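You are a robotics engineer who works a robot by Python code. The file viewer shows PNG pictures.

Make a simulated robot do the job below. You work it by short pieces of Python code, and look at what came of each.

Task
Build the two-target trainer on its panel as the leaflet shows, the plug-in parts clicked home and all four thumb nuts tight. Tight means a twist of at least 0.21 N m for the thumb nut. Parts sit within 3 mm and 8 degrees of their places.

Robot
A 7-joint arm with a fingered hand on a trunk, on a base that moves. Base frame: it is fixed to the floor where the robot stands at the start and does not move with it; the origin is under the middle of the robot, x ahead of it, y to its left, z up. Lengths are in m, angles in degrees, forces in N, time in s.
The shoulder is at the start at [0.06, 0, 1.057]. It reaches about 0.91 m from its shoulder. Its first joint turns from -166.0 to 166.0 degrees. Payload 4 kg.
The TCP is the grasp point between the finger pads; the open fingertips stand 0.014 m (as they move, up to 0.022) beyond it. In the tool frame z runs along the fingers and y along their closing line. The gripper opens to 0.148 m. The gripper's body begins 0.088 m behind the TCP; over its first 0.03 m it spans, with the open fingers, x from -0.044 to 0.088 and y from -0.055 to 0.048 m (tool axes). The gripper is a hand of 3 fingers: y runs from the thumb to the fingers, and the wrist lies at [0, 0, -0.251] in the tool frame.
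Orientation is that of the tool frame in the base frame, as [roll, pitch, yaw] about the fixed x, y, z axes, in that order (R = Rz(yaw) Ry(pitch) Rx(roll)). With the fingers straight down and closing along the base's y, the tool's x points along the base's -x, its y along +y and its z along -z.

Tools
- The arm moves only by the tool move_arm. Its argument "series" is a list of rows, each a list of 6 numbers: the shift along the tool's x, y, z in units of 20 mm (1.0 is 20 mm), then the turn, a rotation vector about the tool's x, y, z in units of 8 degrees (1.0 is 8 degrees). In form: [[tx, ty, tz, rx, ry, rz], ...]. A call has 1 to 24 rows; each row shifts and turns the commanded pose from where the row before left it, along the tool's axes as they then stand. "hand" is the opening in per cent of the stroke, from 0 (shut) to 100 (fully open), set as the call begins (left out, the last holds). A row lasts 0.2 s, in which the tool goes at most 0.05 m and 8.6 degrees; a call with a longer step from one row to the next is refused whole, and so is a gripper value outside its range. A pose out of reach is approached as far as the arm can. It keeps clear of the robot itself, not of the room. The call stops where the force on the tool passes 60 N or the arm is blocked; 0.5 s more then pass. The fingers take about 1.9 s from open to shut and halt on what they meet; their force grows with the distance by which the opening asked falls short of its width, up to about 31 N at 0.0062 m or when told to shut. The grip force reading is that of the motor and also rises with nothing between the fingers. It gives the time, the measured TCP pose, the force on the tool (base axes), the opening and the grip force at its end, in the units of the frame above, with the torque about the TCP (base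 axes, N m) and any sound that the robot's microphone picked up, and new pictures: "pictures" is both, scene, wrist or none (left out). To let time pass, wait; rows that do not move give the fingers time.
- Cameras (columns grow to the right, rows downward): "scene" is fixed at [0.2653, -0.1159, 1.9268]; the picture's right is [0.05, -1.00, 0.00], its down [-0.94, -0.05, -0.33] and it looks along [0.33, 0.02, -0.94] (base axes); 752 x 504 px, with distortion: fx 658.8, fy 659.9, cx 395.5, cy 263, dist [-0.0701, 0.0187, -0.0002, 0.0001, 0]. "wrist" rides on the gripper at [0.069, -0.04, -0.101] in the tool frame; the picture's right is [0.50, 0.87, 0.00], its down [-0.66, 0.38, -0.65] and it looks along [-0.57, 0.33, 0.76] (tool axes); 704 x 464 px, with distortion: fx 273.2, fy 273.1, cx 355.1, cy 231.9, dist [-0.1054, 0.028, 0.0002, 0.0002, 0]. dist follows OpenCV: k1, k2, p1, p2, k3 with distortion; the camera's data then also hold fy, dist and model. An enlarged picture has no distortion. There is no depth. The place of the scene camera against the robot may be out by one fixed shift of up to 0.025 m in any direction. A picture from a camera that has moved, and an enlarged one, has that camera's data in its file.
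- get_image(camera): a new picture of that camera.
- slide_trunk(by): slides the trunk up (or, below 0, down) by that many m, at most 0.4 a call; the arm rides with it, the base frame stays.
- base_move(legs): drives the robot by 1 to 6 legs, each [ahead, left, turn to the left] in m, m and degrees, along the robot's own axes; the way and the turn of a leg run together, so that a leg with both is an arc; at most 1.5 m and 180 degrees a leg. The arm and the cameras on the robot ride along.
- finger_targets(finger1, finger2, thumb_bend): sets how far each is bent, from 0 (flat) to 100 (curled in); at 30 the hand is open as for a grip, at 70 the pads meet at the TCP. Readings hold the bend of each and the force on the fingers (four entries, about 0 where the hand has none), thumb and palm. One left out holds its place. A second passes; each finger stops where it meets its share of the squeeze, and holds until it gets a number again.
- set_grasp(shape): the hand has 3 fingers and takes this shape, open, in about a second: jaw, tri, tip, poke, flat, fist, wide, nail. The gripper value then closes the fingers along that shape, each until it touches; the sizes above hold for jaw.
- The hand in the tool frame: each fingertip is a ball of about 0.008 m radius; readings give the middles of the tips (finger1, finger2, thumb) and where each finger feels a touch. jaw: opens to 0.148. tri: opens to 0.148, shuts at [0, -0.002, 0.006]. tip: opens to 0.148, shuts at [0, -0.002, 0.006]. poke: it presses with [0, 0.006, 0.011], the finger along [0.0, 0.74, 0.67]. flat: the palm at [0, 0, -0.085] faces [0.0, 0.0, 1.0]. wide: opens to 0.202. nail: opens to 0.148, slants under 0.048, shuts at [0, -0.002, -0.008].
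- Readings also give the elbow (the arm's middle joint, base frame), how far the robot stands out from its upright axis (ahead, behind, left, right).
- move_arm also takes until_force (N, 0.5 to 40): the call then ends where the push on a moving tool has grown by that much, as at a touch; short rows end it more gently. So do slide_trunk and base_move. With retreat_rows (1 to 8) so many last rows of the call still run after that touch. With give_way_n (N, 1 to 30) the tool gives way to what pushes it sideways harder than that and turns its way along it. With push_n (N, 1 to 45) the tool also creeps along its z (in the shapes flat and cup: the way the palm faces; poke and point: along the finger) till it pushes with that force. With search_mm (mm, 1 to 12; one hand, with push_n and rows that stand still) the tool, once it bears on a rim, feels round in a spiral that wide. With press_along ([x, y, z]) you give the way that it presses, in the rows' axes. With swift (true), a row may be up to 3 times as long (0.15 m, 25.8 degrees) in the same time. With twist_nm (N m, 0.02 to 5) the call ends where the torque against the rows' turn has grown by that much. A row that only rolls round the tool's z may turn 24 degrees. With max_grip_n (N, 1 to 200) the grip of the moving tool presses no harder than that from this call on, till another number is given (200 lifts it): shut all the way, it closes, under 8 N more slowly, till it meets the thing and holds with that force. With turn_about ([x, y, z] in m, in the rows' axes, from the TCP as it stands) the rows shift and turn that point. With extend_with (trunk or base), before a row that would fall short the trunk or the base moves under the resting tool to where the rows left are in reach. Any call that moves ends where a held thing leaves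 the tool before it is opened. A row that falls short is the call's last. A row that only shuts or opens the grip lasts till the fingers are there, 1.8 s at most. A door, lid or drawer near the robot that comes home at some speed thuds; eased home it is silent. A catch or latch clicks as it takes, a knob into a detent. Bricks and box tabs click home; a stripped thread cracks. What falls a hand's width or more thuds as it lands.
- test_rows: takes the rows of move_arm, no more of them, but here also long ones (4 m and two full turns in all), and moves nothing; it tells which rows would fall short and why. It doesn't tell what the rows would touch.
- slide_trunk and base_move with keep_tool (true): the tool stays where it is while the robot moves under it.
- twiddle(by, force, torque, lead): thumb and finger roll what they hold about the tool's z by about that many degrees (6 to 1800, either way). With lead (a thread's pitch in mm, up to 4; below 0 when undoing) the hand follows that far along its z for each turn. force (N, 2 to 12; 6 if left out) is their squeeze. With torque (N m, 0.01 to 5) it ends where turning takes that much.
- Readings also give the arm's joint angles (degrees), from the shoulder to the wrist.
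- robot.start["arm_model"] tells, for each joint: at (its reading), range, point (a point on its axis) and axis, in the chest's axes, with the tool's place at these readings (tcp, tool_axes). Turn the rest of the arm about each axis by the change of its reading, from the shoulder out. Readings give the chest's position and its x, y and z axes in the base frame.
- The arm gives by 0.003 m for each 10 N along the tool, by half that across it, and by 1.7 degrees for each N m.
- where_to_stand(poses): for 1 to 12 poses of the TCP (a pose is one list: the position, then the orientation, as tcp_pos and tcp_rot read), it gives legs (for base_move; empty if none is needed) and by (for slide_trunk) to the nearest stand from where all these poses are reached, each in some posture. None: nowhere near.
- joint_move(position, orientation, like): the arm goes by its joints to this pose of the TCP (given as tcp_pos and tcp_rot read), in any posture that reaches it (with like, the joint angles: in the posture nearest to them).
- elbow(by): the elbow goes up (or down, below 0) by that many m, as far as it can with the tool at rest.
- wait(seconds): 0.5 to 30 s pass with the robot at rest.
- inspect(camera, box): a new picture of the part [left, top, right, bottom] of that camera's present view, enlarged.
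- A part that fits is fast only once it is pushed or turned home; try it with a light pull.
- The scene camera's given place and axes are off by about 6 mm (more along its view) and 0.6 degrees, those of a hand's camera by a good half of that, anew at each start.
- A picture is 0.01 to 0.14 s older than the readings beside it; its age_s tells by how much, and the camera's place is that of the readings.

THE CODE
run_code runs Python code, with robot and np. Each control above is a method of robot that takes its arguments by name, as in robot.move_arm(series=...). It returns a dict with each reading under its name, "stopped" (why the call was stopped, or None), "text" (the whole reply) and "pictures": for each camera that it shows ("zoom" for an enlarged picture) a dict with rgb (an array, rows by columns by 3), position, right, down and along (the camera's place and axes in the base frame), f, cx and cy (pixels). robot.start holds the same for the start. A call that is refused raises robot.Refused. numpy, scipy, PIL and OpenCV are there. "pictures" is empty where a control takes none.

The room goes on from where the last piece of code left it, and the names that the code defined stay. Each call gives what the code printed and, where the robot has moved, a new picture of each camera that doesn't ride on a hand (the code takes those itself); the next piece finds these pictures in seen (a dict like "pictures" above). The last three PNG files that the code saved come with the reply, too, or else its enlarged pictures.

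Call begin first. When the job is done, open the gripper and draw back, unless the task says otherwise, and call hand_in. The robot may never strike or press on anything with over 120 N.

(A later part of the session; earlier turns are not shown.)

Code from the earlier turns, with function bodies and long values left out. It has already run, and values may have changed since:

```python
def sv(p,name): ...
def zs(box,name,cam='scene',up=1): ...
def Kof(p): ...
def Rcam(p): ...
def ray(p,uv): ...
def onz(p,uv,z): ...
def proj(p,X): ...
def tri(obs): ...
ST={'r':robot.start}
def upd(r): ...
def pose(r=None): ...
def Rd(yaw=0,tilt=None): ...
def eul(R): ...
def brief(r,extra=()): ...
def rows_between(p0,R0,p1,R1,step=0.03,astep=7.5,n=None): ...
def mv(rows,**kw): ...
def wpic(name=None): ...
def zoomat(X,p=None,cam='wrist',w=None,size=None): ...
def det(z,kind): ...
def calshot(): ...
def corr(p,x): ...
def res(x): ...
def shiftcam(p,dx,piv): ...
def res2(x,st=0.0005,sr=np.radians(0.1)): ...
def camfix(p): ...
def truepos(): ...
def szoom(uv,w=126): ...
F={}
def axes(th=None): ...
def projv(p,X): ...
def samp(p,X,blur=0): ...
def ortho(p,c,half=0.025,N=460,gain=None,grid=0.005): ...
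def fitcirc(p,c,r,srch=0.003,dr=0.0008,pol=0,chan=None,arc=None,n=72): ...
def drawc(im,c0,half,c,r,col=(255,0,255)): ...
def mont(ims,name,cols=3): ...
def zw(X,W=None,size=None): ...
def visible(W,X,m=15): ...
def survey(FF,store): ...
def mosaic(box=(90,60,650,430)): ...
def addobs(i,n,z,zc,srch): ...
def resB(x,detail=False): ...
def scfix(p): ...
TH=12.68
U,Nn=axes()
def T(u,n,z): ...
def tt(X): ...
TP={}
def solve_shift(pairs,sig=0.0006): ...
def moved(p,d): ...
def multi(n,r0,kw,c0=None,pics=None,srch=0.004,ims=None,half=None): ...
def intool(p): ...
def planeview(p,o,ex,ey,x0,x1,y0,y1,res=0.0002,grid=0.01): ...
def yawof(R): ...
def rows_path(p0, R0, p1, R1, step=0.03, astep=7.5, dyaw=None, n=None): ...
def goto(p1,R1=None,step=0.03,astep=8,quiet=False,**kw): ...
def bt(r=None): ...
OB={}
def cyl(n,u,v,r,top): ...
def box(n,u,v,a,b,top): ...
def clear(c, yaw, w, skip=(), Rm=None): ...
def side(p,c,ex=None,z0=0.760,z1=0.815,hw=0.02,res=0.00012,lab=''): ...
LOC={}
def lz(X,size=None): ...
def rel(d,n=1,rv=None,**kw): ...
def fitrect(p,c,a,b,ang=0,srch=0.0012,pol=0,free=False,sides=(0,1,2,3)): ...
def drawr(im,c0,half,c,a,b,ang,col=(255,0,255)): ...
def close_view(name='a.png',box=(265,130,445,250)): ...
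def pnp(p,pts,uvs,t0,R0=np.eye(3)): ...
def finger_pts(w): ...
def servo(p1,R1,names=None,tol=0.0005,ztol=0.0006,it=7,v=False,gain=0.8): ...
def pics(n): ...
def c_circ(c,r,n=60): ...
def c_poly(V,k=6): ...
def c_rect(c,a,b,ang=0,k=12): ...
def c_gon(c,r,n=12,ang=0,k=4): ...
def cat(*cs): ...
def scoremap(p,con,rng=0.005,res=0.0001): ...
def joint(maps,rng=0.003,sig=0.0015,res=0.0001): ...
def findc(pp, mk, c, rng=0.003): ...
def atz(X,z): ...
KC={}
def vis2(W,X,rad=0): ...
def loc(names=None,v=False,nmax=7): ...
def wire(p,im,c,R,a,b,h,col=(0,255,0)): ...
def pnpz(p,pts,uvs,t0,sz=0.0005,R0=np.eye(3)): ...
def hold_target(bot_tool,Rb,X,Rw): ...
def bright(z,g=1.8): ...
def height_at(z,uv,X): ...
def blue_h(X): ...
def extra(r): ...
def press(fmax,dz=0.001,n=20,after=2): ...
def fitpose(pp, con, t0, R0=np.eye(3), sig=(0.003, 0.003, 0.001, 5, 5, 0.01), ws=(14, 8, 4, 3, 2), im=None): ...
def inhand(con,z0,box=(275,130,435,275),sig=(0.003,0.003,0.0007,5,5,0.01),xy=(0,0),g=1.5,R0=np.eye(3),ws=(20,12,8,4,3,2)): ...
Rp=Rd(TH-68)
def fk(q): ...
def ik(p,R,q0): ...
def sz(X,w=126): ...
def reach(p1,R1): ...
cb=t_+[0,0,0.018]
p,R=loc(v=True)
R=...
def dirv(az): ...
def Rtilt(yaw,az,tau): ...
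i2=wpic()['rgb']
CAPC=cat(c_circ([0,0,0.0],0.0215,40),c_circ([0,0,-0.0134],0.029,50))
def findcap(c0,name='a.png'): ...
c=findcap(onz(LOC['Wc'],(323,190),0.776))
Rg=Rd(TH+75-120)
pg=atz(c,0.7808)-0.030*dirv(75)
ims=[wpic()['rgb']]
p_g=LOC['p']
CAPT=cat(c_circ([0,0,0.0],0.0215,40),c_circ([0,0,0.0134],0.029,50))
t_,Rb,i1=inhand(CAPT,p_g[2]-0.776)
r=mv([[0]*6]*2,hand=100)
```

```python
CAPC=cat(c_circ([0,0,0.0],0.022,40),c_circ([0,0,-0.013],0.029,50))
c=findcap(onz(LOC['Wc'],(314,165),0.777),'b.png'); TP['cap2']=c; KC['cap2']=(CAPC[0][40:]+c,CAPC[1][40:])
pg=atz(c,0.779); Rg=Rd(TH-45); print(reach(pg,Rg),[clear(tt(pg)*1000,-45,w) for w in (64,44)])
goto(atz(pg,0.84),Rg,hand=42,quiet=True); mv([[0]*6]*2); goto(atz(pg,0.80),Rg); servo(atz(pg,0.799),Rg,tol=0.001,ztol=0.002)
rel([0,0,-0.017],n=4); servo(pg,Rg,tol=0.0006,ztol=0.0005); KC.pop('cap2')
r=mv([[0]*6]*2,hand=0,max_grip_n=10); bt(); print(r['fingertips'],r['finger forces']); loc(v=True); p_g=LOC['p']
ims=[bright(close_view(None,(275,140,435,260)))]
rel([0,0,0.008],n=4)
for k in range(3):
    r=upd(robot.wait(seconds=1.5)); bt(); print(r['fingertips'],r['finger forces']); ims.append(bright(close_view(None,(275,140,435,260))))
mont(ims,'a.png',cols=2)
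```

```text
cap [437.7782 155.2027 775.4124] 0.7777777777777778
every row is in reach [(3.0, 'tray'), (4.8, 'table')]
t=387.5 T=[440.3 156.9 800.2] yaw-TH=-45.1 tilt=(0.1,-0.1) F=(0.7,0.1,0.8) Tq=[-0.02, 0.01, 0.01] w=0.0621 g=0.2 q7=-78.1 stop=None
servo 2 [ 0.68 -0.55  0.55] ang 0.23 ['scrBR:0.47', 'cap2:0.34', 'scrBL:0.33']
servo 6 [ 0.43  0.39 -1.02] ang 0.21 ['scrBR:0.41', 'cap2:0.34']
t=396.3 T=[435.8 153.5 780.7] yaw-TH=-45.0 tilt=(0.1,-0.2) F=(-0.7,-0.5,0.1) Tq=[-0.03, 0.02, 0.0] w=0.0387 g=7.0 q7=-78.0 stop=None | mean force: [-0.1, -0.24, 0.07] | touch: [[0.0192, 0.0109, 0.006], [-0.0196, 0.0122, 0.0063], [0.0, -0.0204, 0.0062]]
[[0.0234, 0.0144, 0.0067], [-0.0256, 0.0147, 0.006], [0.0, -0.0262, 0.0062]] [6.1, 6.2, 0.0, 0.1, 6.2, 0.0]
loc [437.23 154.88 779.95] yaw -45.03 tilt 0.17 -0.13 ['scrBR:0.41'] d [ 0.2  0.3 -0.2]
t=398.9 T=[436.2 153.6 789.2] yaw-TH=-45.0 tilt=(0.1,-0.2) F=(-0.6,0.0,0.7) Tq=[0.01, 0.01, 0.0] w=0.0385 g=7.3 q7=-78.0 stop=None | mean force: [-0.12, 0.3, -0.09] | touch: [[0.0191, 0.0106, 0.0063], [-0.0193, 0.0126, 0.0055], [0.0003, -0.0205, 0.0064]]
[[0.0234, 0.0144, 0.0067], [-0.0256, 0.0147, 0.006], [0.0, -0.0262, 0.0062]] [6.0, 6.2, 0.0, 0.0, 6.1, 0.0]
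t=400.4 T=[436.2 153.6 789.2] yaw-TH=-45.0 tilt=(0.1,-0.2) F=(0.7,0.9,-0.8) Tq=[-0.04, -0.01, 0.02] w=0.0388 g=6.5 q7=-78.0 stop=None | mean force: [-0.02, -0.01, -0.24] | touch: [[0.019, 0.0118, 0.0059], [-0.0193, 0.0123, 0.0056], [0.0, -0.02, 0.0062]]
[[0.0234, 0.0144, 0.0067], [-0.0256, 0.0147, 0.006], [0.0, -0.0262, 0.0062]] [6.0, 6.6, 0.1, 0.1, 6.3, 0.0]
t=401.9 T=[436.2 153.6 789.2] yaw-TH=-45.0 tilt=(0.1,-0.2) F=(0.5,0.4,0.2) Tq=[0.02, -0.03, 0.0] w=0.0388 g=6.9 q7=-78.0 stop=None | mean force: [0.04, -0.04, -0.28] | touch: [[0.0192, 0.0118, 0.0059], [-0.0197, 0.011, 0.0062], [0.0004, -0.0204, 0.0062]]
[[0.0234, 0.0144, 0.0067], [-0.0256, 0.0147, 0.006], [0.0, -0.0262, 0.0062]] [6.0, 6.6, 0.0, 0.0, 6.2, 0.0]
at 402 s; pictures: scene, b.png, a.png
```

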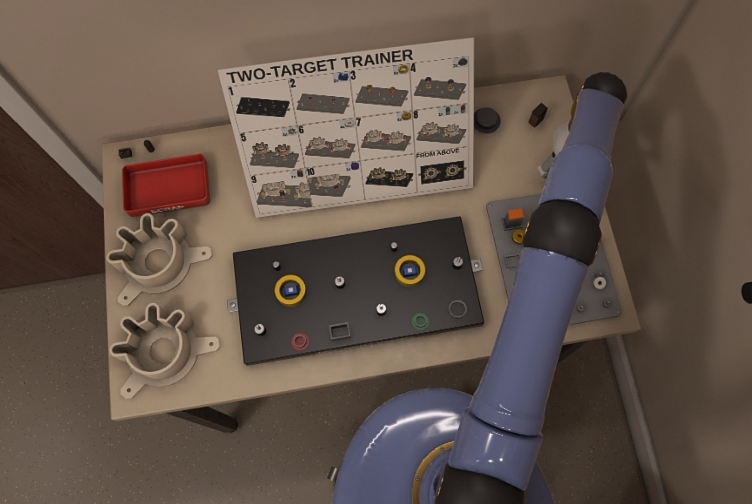

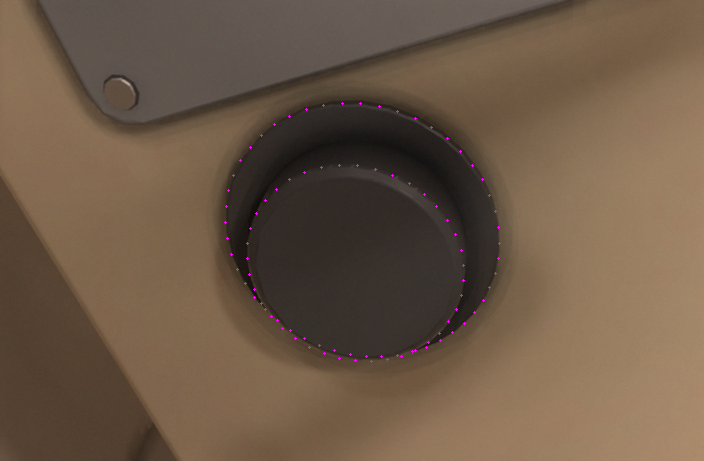

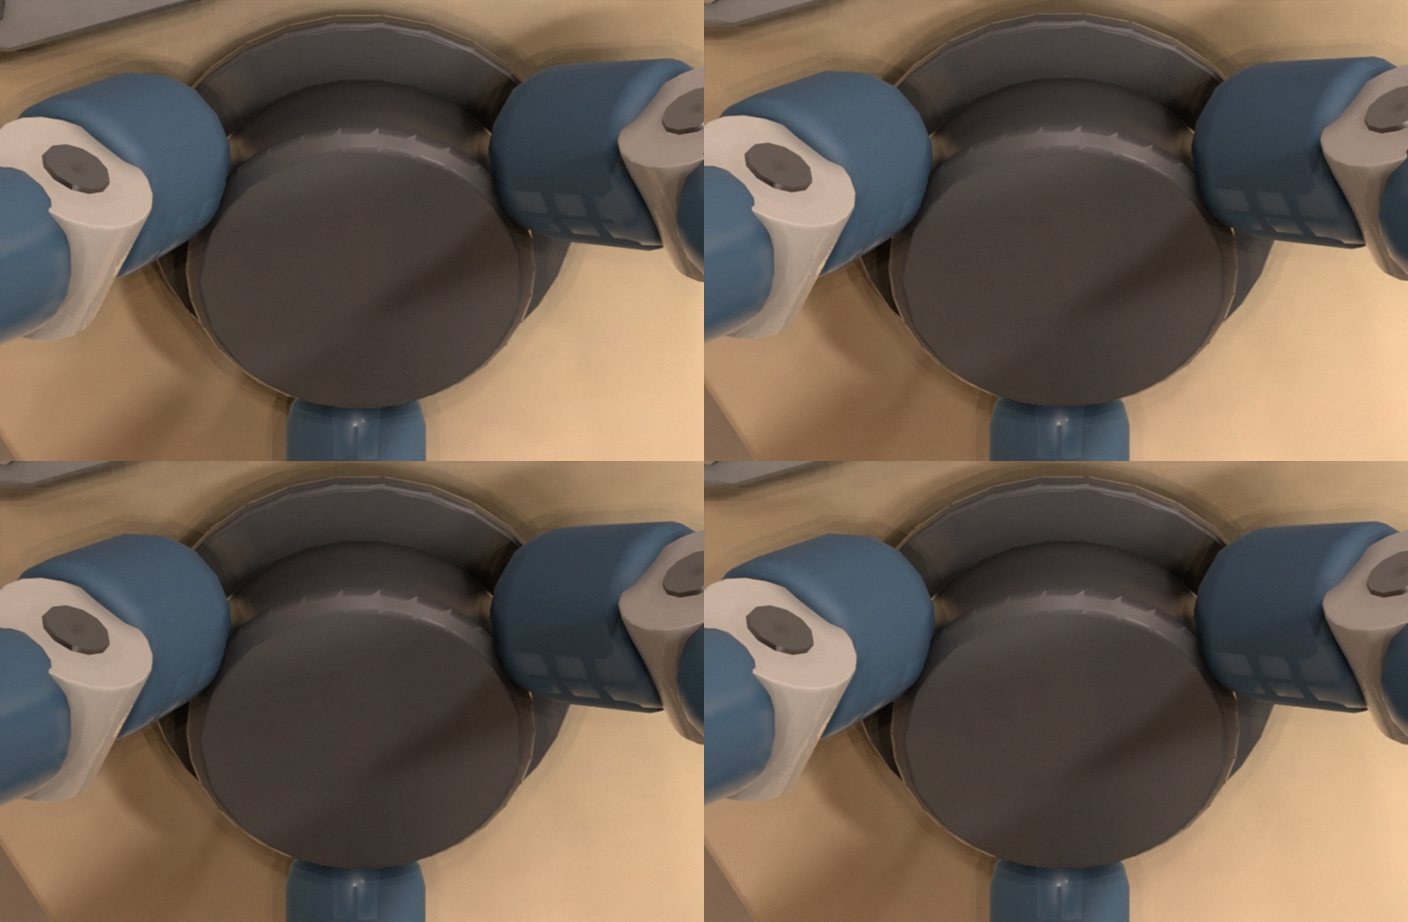

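```python
r=rel([0,0,-0.011],n=8,until_force=2.5); bt()
r=mv([[0]*6]*2,hand=31); bt()
r=rel([0,0,-0.006],n=6,until_force=2.5); bt(); loc(v=True)
r=mv([[0]*6]*3,hand=0,max_grip_n=12); bt(); print(r['fingertips'],r['finger forces']); loc(v=True); p_g=LOC['p']
ims=[bright(close_view(None,(275,140,435,260)))]
rel([0,0,0.010],n=4)
r=upd(robot.wait(seconds=1.5)); bt(); print(r['fingertips'],r['finger forces']); ims.append(bright(close_view(None,(275,140,435,260))))
# small test movements just above the table
for d in (0.01*U,-0.01*U,0.008*Nn,-0.008*Nn): rel(d)
bt(); ims.append(bright(close_view(None,(275,140,435,260))))
mont(ims,'a.png',cols=2)
```

```text
t=404.1 T=[436.  152.9 779.7] yaw-TH=-45.0 tilt=(0.1,-0.2) F=(-0.7,-0.1,0.5) Tq=[0.0, 0.02, -0.02] w=0.0388 g=8.5 q7=-78.0 stop=stopped in row 8: the force on the tool changed by as much as was asked; the commanded pose now lies on the row's line, as far along as the tool got | touch: [[0.019, 0.012, 0.0062], [-0.0199, 0.0116, 0.0043], [-0.0006, -0.0207, 0.0062]] | stopped in row 8: the force on the tool changed by as much as was asked; the commanded pose now lies on the row's line, as far along as the tool got
t=405.6 T=[436.1 152.9 779.4] yaw-TH=-45.0 tilt=(0.1,-0.2) F=(-0.7,-0.2,-0.5) Tq=[0.02, -0.03, 0.03] w=0.0457 g=0.0 q7=-78.0 stop=None | mean force: [0.07, 0.13, 0.69]
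t=407.1 T=[436.2 153.4 777.7] yaw-TH=-45.0 tilt=(0.1,-0.1) F=(-0.3,0.2,0.7) Tq=[0.02, -0.02, 0.01] w=0.0459 g=0.0 q7=-78.0 stop=stopped in row 5: the force on the tool changed by as much as was asked; the commanded pose now lies on the row's line, as far along as the tool got | touch: [[0.025, 0.0148, 0.0132], [-0.0254, 0.0147, 0.013], -] | stopped in row 5: the force on the tool changed by as much as was asked; the commanded pose now lies on the row's line, as far along as the tool got
loc [437.2  154.68 778.19] yaw -45.05 tilt 0.23 -0.07 ['scrBR:0.45'] d [ 1.5 -0.1  0.3]
t=408.4 T=[435.9 153.1 778.8] yaw-TH=-45.0 tilt=(-0.0,0.0) F=(0.9,0.3,3.0) Tq=[0.08, 0.01, 0.04] w=0.0412 g=12.2 q7=-78.0 stop=None | mean force: [-0.07, 0.07, 2.69] | touch: [[0.024, 0.0159, 0.0138], [-0.0255, 0.0153, 0.0148], [-0.0002, -0.023, 0.0081]]
[[0.0255, 0.0159, 0.0067], [-0.0263, 0.0154, 0.0061], [-0.001, -0.0264, 0.0047]] [12.1, 10.9, 0.1, 0.0, 11.8, 0.0]
loc [436.98 154.64 779.39] yaw -45.12 tilt 0.10 -0.10 ['scrBR:0.43'] d [ 2.6 -0.1  2. ]
t=411.1 T=[436.3 153.  788.2] yaw-TH=-45.0 tilt=(0.0,-0.1) F=(0.2,-0.3,-1.1) Tq=[-0.01, -0.02, 0.0] w=0.0412 g=12.1 q7=-77.9 stop=None | mean force: [-0.3, 0.03, -0.31] | touch: [[0.0244, 0.0158, 0.0149], [-0.025, 0.0147, 0.0146], [-0.0003, -0.0228, 0.0083]]
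[[0.0255, 0.0159, 0.0067], [-0.0263, 0.0154, 0.0061], [-0.001, -0.0264, 0.0047]] [11.4, 10.5, 0.0, 0.0, 12.0, 0.0]
t=413.5 T=[436.8 153.1 788.4] yaw-TH=-45.0 tilt=(0.1,0.0) F=(-0.6,-0.6,-0.6) Tq=[0.0, -0.01, 0.04] w=0.0412 g=11.5 q7=-77.9 stop=None | touch: [[0.0236, 0.0155, 0.0155], [-0.0248, 0.015, 0.0152], [-0.0007, -0.0233, 0.0085]]
at 413 s; pictures: scene, a.png
```

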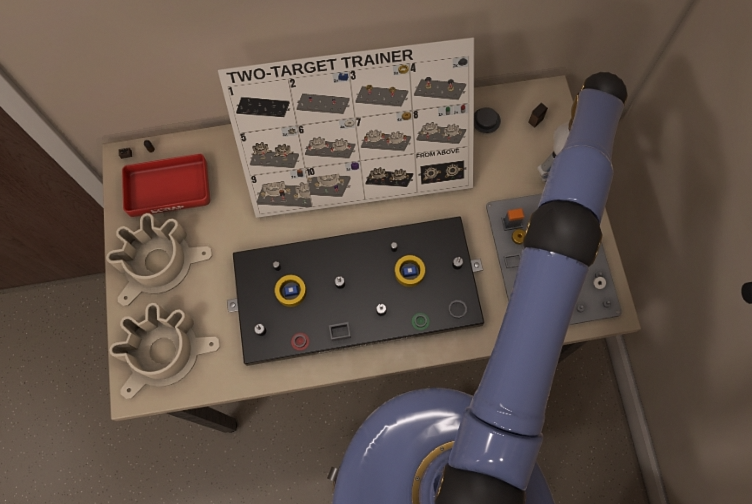

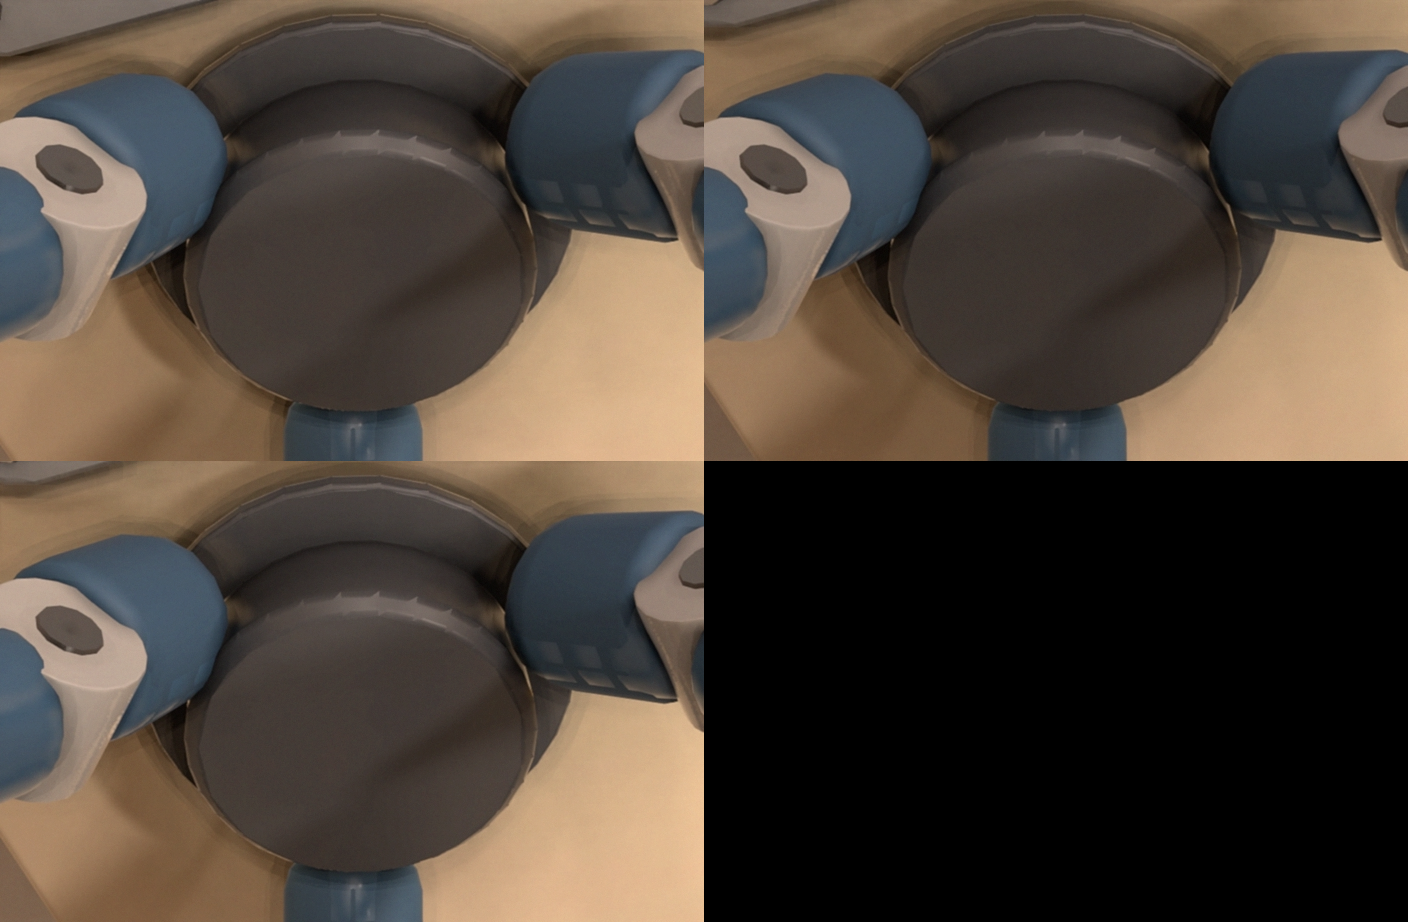

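```python
r=rel([0,0,-0.011],n=8,until_force=2.5); r=mv([[0]*6]*2,hand=36)
servo(atz(pg,0.7802),Rg,tol=0.001,ztol=0.0004)
r=mv([[0]*6]*3,hand=0,max_grip_n=8); bt(); print(r['fingertips'],r['finger forces']); loc(v=True); p_g=LOC['p']
def touchz(r): return [None if t is None or isinstance(t,str) else t[2] for t in r.get('touch',[])]
print(r['touch'])
rel([0,0,0.010],n=4)
for d in (0.01*U,-0.01*U,0.008*Nn,-0.008*Nn): rel(d)
r=upd(robot.wait(seconds=2)); bt()
CAPT=cat(c_circ([0,0,0.0],0.022,40),c_circ([0,0,0.013],0.029,50))
t_,Rb,i1=inhand(CAPT,p_g[2]-0.7754); sv(i1,'a.png')
```

```text
servo 2 [ 0.38 -0.28 -0.28] ang 0.33 ['scrBR:0.46']
t=419.6 T=[436.1 154.8 781.1] yaw-TH=-45.0 tilt=(0.1,-0.1) F=(-0.3,0.3,-0.1) Tq=[-0.01, -0.05, -0.01] w=0.0407 g=7.6 q7=-77.8 stop=None | mean force: [-0.04, 0.0, 0.34] | touch: [[0.0188, 0.0109, 0.0063], [-0.0199, 0.0117, 0.0053], [-0.0003, -0.0215, 0.0059]]
[[0.0244, 0.014, 0.0054], [-0.025, 0.0142, 0.0054], [0.0007, -0.0251, 0.0048]] [7.0, 6.9, 0.1, 0.0, 6.5, 0.1]
loc [437.33 155.45 780.19] yaw -45.02 tilt 0.29 -0.16 ['scrBR:0.43'] d [ 0.1 -0.2  0.6]
[[0.0188, 0.0109, 0.0063], [-0.0199, 0.0117, 0.0053], [-0.0003, -0.0215, 0.0059]]
t=425.3 T=[436.4 156.6 791. ] yaw-TH=-45.0 tilt=(0.1,-0.1) F=(-0.1,0.0,0.2) Tq=[0.0, 0.03, 0.0] w=0.0407 g=8.1 q7=-77.6 stop=None | mean force: [0.03, 0.06, -0.21] | touch: [[0.0186, 0.0108, 0.0058], [-0.0194, 0.0113, 0.0066], [-0.0004, -0.0211, 0.006]]
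inhand [-0.89  0.95  4.66] [-0.3  1.1  0. ] 0.57
at 425 s; pictures: scene, a.png
```

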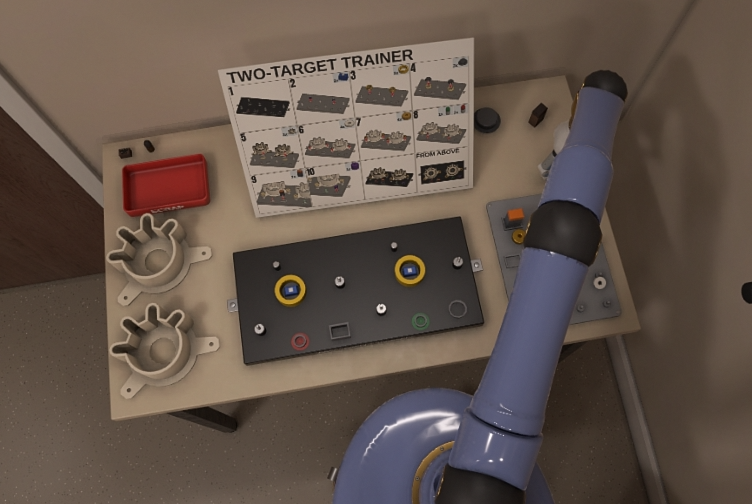

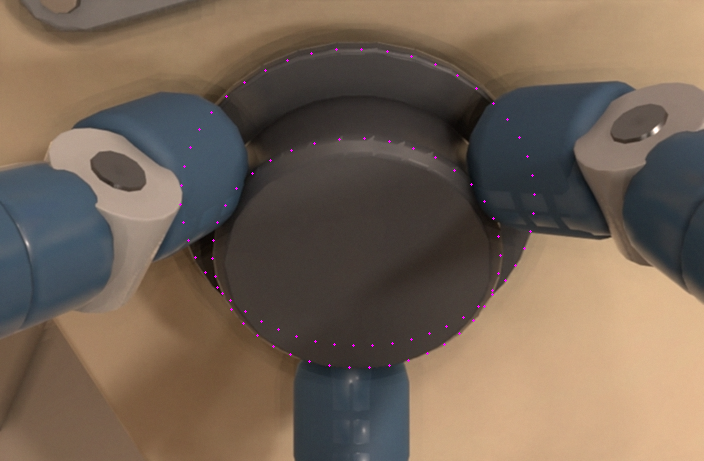

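```python
goto(T(0.425,0.145,0.85),step=0.012,quiet=True); goto(T(0.2,0.06,0.855),Rp,step=0.015,astep=4,quiet=True); goto(atz(F['bossR'],0.85),Rp,step=0.015,quiet=True); goto(atz(F['bossR'],0.828),Rp,step=0.01)
t_,Rb,i1=inhand(CAPT,p_g[2]-0.7754)
cb=np.array([t_[0]*0.6,t_[1]*0.8,p_g[2]-0.758])
tg=T(0.1079,0.0004,0.801); servo(tg-Rp@cb,Rp,tol=0.0005,ztol=0.0012)
r=rel([0,0,-0.010],n=10,until_force=2.5); bt(); p,R=loc(v=True); print('bottom',tt(p+R@cb)*1000)
mont([i1,bright(close_view(None,(255,120,455,270)),1.4)],'a.png')
```

```text
t=429.5 p=[0.7423, -0.2888, 0.8527] rot=[179.9, 0.0, 132.7] F=[-0.4, 0.7, 0.4] T=[-0.02, 0.01, 0.0] w=0.0226 g=0.1 stop=stopped in row 12: the held thing left the tool; the commanded pose is now the measured one
Traceback (most recent call last):
  File "code76", line 2, in <module>
    goto(T(0.425,0.145,0.85),step=0.012,quiet=True); goto(T(0.2,0.06,0.855),Rp,step=0.015,astep=4,quiet=True); goto(atz(F['bossR'],0.85),Rp,step=0.015,quiet=True); goto(atz(F['bossR'],0.828),Rp,step=0.01)
                                                     ~~~~^^^^^^^^^^^^^^^^^^^^^^^^^^^^^^^^^^^^^^^^^^^^^^^^^^^^
  File "code28", line 25, in goto
    raise RuntimeError('stopped')
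RuntimeError: stopped
at 430 s; pictures: scene
```

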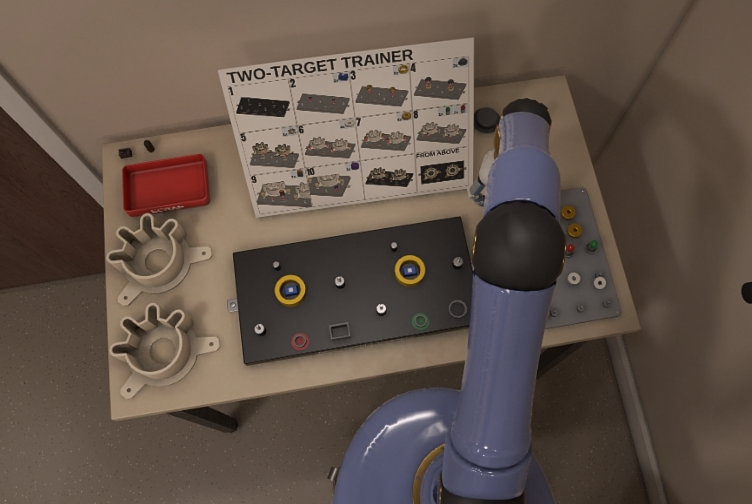

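```python
print(extra(ST['r']))
r=mv([[0]*6]*2,hand=100); rel([0,0,0.05],n=2,rest=2); loc(v=True); sv(LOC['W'],'a.png')
z=robot.inspect(camera='wrist',box=[180,0,540,237])['pictures']['zoom']; sv(bright(z,1.3),'b.png')
```

```text
['stopped in row 12: the held thing left the tool; the commanded pose is now the measured one']
loc [280.34  88.67 901.72] yaw -60.01 tilt 0.07 0.16 ['nest1:0.64', 'scrBL:0.41', 'nest:0.62', 'pu:0.76', 'w3:0.83'] d [-0.   0.1  1. ]
at 433 s; pictures: scene, a.png, b.png
```

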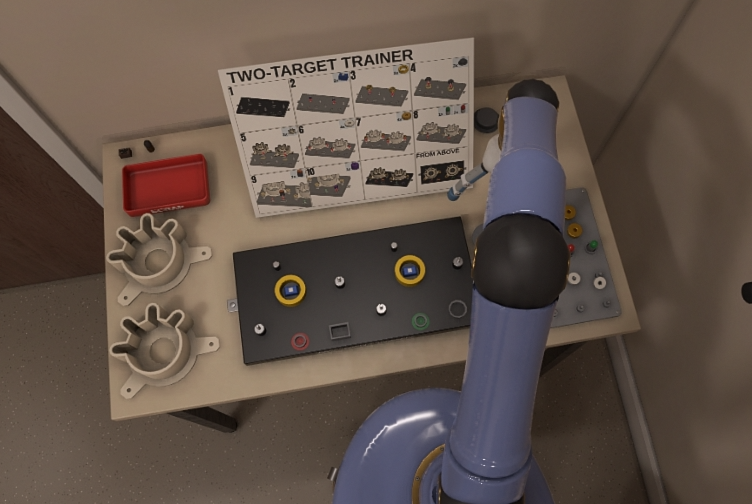

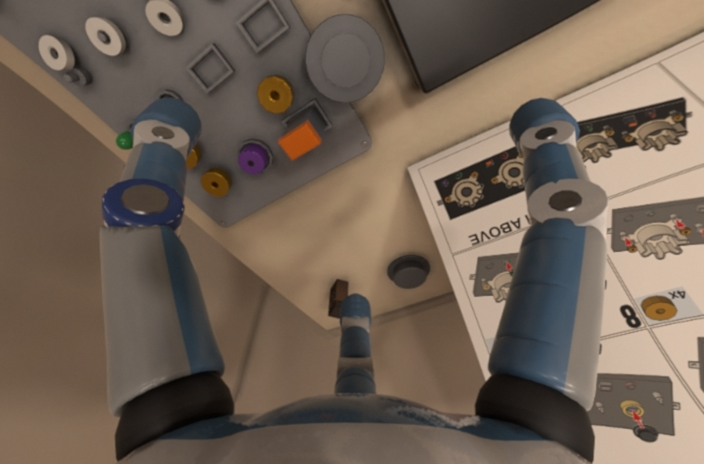

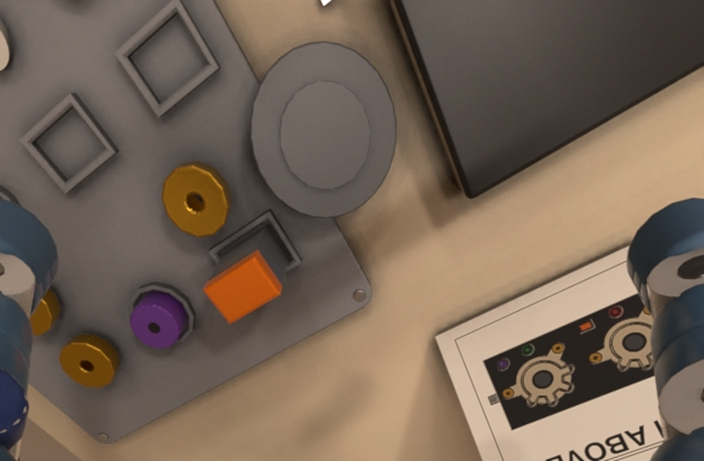

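```python
UPC=cat(c_circ([0,0,0.0],0.029,60),c_circ([0,0,0.002],0.0175,40))
c0=onz(LOC['Wc'],(345,57),0.777); zA=lz(c0,0.085); print(tt(c0)*1000)
goto(T(0.22,0.0,0.90),Rd(TH-170)); loc(v=True); zB=lz(c0,0.085); sv(LOC['W'],'b.png')
for p in (zA,zB): print(fitcirc(p,c0,0.029,srch=0.004,dr=0.002)[1:],fitcirc(p,c0,0.0175,srch=0.004,dr=0.002)[1:])
i1=bright(zA,1.3); i2=bright(zB,1.3)
t,R,q=fitpose([zA,zB],UPC,c0,sig=(0.005,0.005,0.005,10,10,0.01),ws=(30,20,14,8,4,3,2),im=i1); print(tt(t)*1000,np.degrees([R[:,2]@U,R[:,2]@Nn]),q)
t,R,q=fitpose([zB,zA],UPC,t,R,sig=(0.005,0.005,0.005,10,10,0.01),im=i2); print(tt(t)*1000,np.degrees([R[:,2]@U,R[:,2]@Nn]),q)
mont([i1,i2],'a.png')
```

```text
[262.3568  42.4714 777.    ]
t=436.3 T=[219.4   3.2 902.1] yaw-TH=-170.1 tilt=(-0.2,0.1) F=(-0.8,-0.8,-1.0) Tq=[0.01, 0.01, 0.01] w=0.1479 g=0.0 q7=49.3 stop=None
loc [220.78   2.08 902.09] yaw -170.14 tilt -0.28 0.01 ['st4:0.29', 'sp4:0.60', 'ringR:0.45', 'blueR:0.88', 'st3:0.50', 'buzz:0.74', 'sp3:0.53', 'scrBL:0.21', 'green:0.17'] d [ 0.2 -0.7  0.4]
(np.float64(0.028754929336712264), 1.0) (np.float64(0.01776274569387216), 0.875)
(np.float64(0.03046803402436758), 0.5833333333333334) (np.float64(0.018750320013822607), 0.5972222222222222)
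[263.2454  44.7038 778.6371] [-7.4156  4.137 ] 0.665
[263.2459  44.7044 778.6461] [-7.4177  4.1496] 0.64
at 436 s; pictures: scene, b.png, a.png
```

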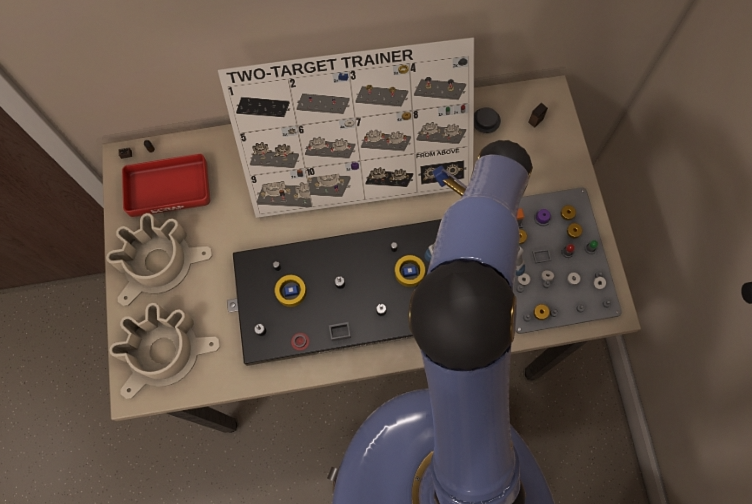

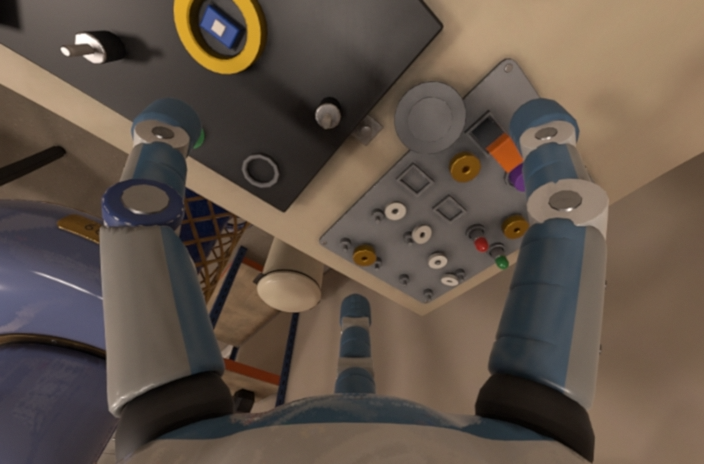

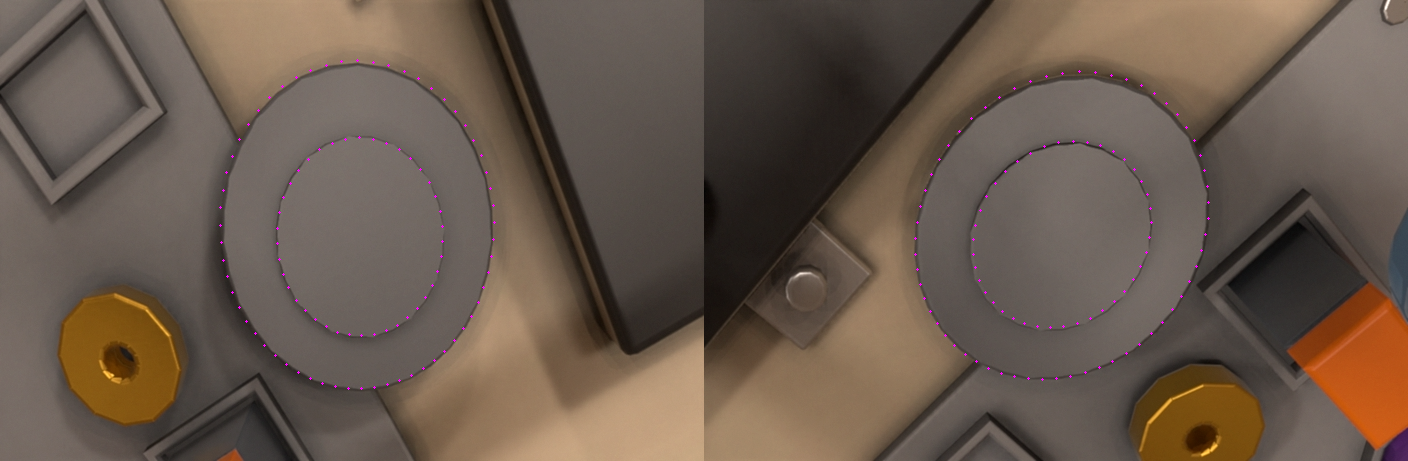

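```python
cc=tt(t)*1000; out=[]
for tau in (0,5,9):
    for yaw in range(-60,60,4):
        Rm=Rtilt(yaw,0,tau); zz=Rm[:,2]; zt=np.array([zz@U,zz@Nn,zz[2]])
        for dz in (4,6):   # ball centres this far below the flange's top face
            c=cc+zt*(dz-7.2)
            out.append((min(clear(c,yaw,64,Rm=Rm),clear(c,yaw,50,Rm=Rm)),tau,yaw,dz))
for tau in (0,5,9):
    for dz in (4,6): print(sorted([o for o in out if o[1]==tau and o[3]==dz],reverse=True)[:3])
```

```text
[((-1.3, 'nutA'), 0, 8, 4), ((-2.4, 'panel'), 0, -24, 4), ((-2.6, 'nutA'), 0, -20, 4)]
[((-1.7, 'nutA'), 0, 8, 6), ((-3.1, 'nutA'), 0, -20, 6), ((-3.2, 'panel'), 0, -24, 6)]
[((-0.5, 'orange'), 5, 8, 4), ((-1.8, 'nutA'), 5, 4, 4), ((-2.2, 'panel'), 5, -20, 4)]
[((-0.7, 'orange'), 5, 8, 6), ((-2.3, 'nutA'), 5, 4, 6), ((-3.0, 'panel'), 5, -20, 6)]
[((-0.3, 'orange'), 9, 8, 4), ((-0.8, 'nutA'), 9, 4, 4), ((-1.7, 'panel'), 9, -16, 4)]
[((-0.4, 'orange'), 9, 8, 6), ((-1.4, 'nutA'), 9, 4, 6), ((-2.4, 'nutA'), 9, -16, 6)]
at 436 s; pictures: none, as the robot has not moved
```

```python
cU=t.copy(); az=103
ps=atz(cU,0.7842)-0.046*dirv(az)
for s in (0,0.02,0.04,0.06): print(clear(tt(ps+s*dirv(az))*1000,az-180,0))
Rq=Rd(TH+az-180)
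goto(atz(ps,0.87),Rq,hand=0,max_grip_n=8,quiet=True); mv([[0]*6]*3); goto(atz(ps,0.803),Rq); servo(atz(ps,0.80),Rq,tol=0.001,ztol=0.002)
r=rel([0,0,-0.016],n=5,until_force=3); servo(ps,Rq,tol=0.001,ztol=0.001); i1=wpic()['rgb']
r=rel(0.028*dirv(az),n=8,until_force=3); bt(); i2=wpic()['rgb']
mont([i1,i2],'a.png')
```

```text
(2.4, 'nest1')
(4.2, 'tray')
(3.0, 'orange')
(7.0, 'tray')
t=441.4 T=[272.2  -1.7 801.1] yaw-TH=-76.9 tilt=(-0.1,-0.3) F=(-0.4,0.2,0.5) Tq=[0.03, 0.01, -0.04] w=0.019 g=0.1 q7=-44.3 stop=None
servo 1 [ 0.39 -0.46 -0.23] ang 0.27 ['st4:0.70', 'sp4:0.56', 'w1:0.76', 'nest:0.15', 'w3:0.72', 'pu:0.55']
servo 2 [0.7  0.05 0.07] ang 0.27 ['st4:0.62', 'sp4:0.55', 'w1:0.44', 'nest:0.21', 'w3:0.75', 'pu:0.58', 'scrBR:0.22']
t=447.0 T=[266.3  28.9 787. ] yaw-TH=-76.8 tilt=(-0.1,-0.2) F=(0.0,0.1,0.2) Tq=[0.03, 0.02, 0.01] w=0.0 g=7.7 q7=-42.0 stop=None
at 447 s; pictures: scene, a.png
```

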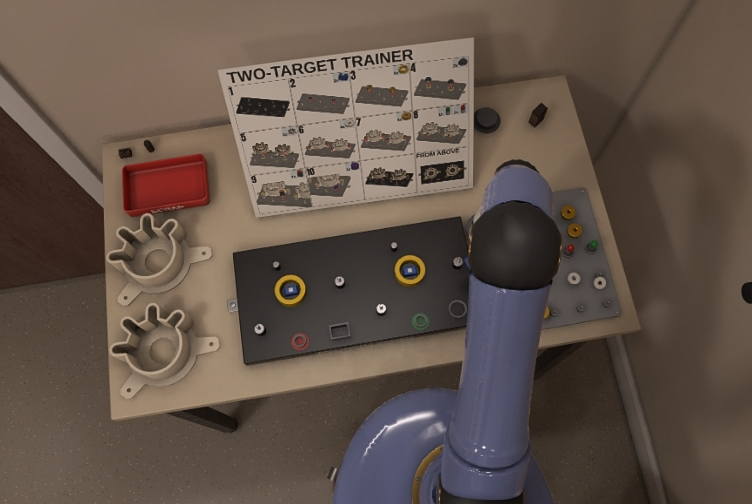

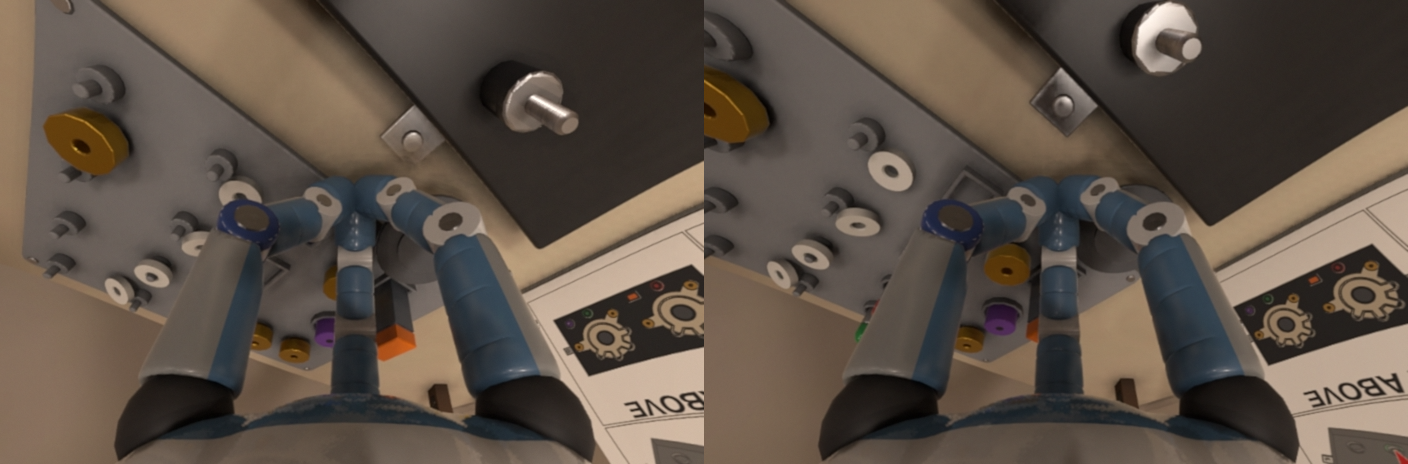

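```python
loc(v=True); c0=onz(LOC['Wc'],(424,228),0.777); z=lz(c0,0.08); im=bright(z,1.4)
t,R,q=fitpose([z],UPC,c0,sig=(0.006,0.006,0.0015,6,3,0.01),ws=(40,25,14,8,4,3,2),im=im); print(tt(t)*1000,np.degrees([R[:,2]@U,R[:,2]@Nn]),q); sv(im,'a.png')
```

```text
loc [267.1   28.18 786.22] yaw -76.89 tilt -0.03 -0.07 ['st4:0.86', 'sp4:0.43', 'nest1:0.27', 'w1:0.79', 'nest:0.14', 'scrBL:0.34', 'pu:0.66'] d [ 0.6  0.2 -0.1]
[256.1593  66.6244 777.9223] [-6.9558  1.6858] 0.43
at 447 s; pictures: a.png
```

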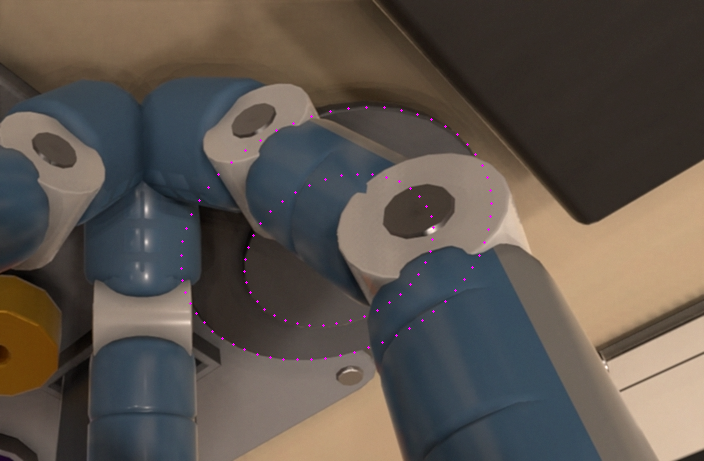

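```python
rel([0,0,-0.003],n=1)
r=rel(0.040*dirv(103),n=12,until_force=3); bt()
rel(-0.004*dirv(103)); rel([0,0,0.08],n=4); pe=pose()[0]
goto(atz(pe,0.87)+0.02*Nn,Rd(TH-30),hand=60); robot.wait(seconds=1); loc(v=True); sv(LOC['W'],'b.png')
c0=atz(t+0.04*dirv(103),0.776); z=lz(c0,0.09); im=bright(z,1.4)
t,R,q=fitpose([z],UPC,c0,sig=(0.006,0.006,0.001,4,3,0.01),ws=(50,35,25,14,8,4,3,2),im=im); print(tt(t)*1000,np.degrees([R[:,2]@U,R[:,2]@Nn]),q); sv(im,'a.png')
```

```text
t=450.5 T=[257.5  65.8 784. ] yaw-TH=-76.8 tilt=(-0.1,-0.2) F=(0.6,-0.9,-0.1) Tq=[0.02, -0.01, 0.04] w=0.0 g=7.5 q7=-38.8 stop=None
t=454.0 T=[258.1  82.3 869.8] yaw-TH=-30.0 tilt=(0.1,0.0) F=(-0.4,0.6,0.7) Tq=[0.01, -0.03, 0.0] w=0.0884 g=0.2 q7=-77.2 stop=None
loc [257.7   82.76 867.69] yaw -29.95 tilt 0.24 -0.07 ['st4:0.40', 'sp4:0.23', 'nest1:0.26', 'nest:0.30', 'ringR:0.36', 'blueR:0.39', 'pu:0.78', 'pinR:0.81'] d [0.4 0.5 0.4]
[249.9393 105.6058 774.4326] [0.0679 0.3622] 0.75
at 455 s; pictures: scene, b.png, a.png
```

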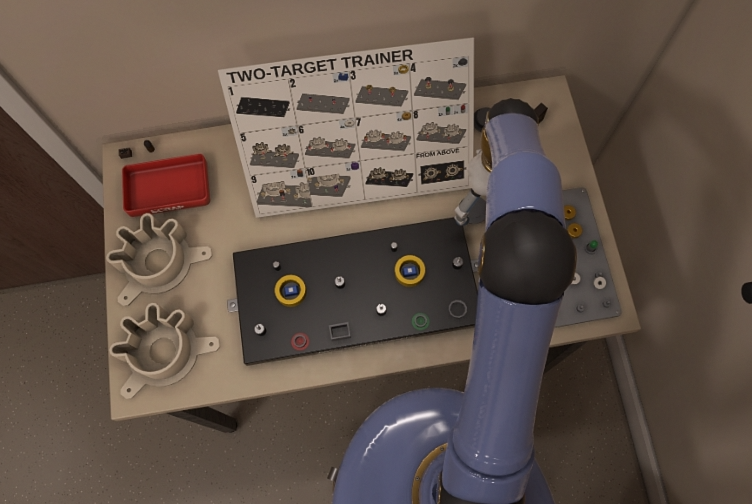

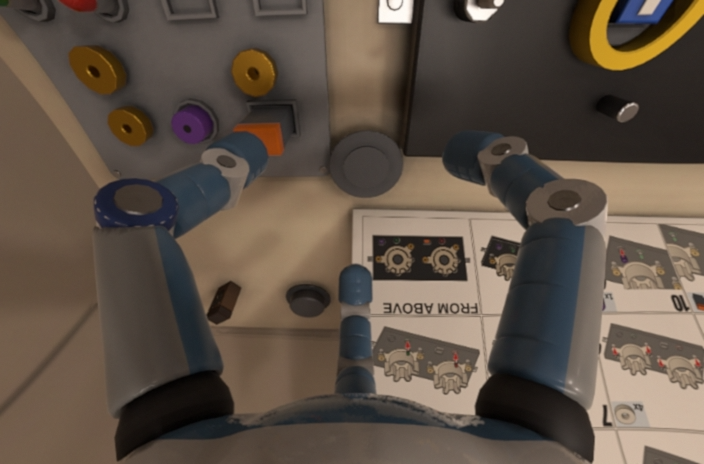

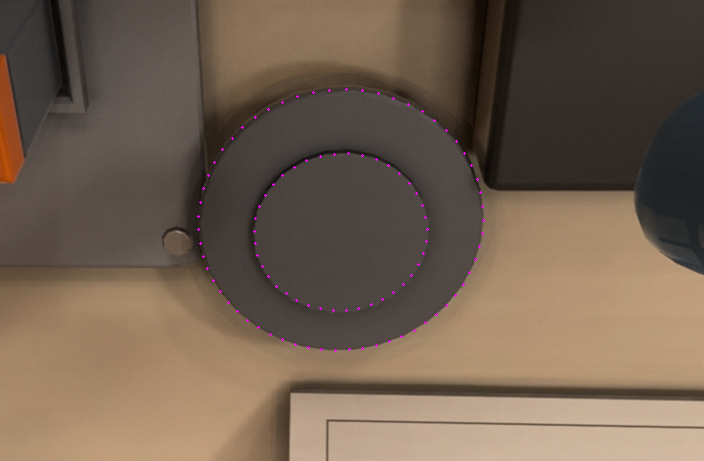

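```python
cU=t.copy(); OB['tray']=('b',377,-10.5,99.5,130,763.8)
pg=atz(cU,0.7757); yaw=-80; Rg=Rd(TH+yaw); print([clear(tt(pg)*1000,yaw,w) for w in (68,54)])
goto(atz(pg,0.85),Rg,hand=46,quiet=True); mv([[0]*6]*2); goto(atz(pg,0.803),Rg); servo(atz(pg,0.80),Rg,tol=0.001,ztol=0.002)
r=rel([0,0,-0.022],n=6,until_force=3); servo(pg,Rg,tol=0.001,ztol=0.0007)
r=mv([[0]*6]*3,hand=0,max_grip_n=4); bt(); print(r['fingertips'],r['finger forces'])
i1=bright(close_view(None,(255,130,455,262)),1.4)
rel([0,0,0.012],n=4,rest=2); bt(); i2=bright(close_view(None,(255,130,455,262)),1.4)
mont([i1,i2],'a.png')
```

```text
[(1.5, 'table'), (0.8, 'tray')]
t=458.0 T=[253.  104.1 802.6] yaw-TH=-80.1 tilt=(-0.1,-0.2) F=(-0.5,0.4,-0.2) Tq=[-0.03, 0.01, -0.01] w=0.0681 g=0.1 q7=-33.6 stop=None
servo 2 [-0.09 -0.51  0.33] ang 0.08 ['nest1:0.53', 'w1:0.83', 'nest:0.34', 'cap1:0.16']
servo 3 [ 0.01 -0.26  0.01] ang 0.13 ['nest1:0.53', 'nest:0.52', 'cap1:0.16']
t=464.1 T=[249.4 105.7 776.5] yaw-TH=-80.0 tilt=(0.0,-0.1) F=(-0.0,-0.1,-1.6) Tq=[0.02, 0.01, 0.0] w=0.0483 g=3.2 q7=-33.5 stop=None | mean force: [0.24, -0.08, 0.23] | touch: [[0.016, 0.01, 0.0027], [-0.0283, 0.0149, 0.001], [-0.001, -0.0285, 0.003]]
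[[0.021, 0.0128, 0.0067], [-0.0309, 0.0178, 0.0063], [-0.0005, -0.0345, 0.0061]] [0.7, 0.3, 0.0, 0.0, 0.4, 0.0]
t=465.5 T=[249.3 104.9 787.7] yaw-TH=-80.0 tilt=(0.0,-0.1) F=(-0.7,-0.3,0.3) Tq=[-0.02, 0.02, 0.01] w=0.047 g=3.9 q7=-33.5 stop=None | mean force: [0.22, -0.28, -0.12] | touch: [[0.0151, 0.0092, 0.0042], [-0.0277, 0.014, 0.003], [-0.0006, -0.0283, 0.0013]]
at 466 s; pictures: scene, a.png
```

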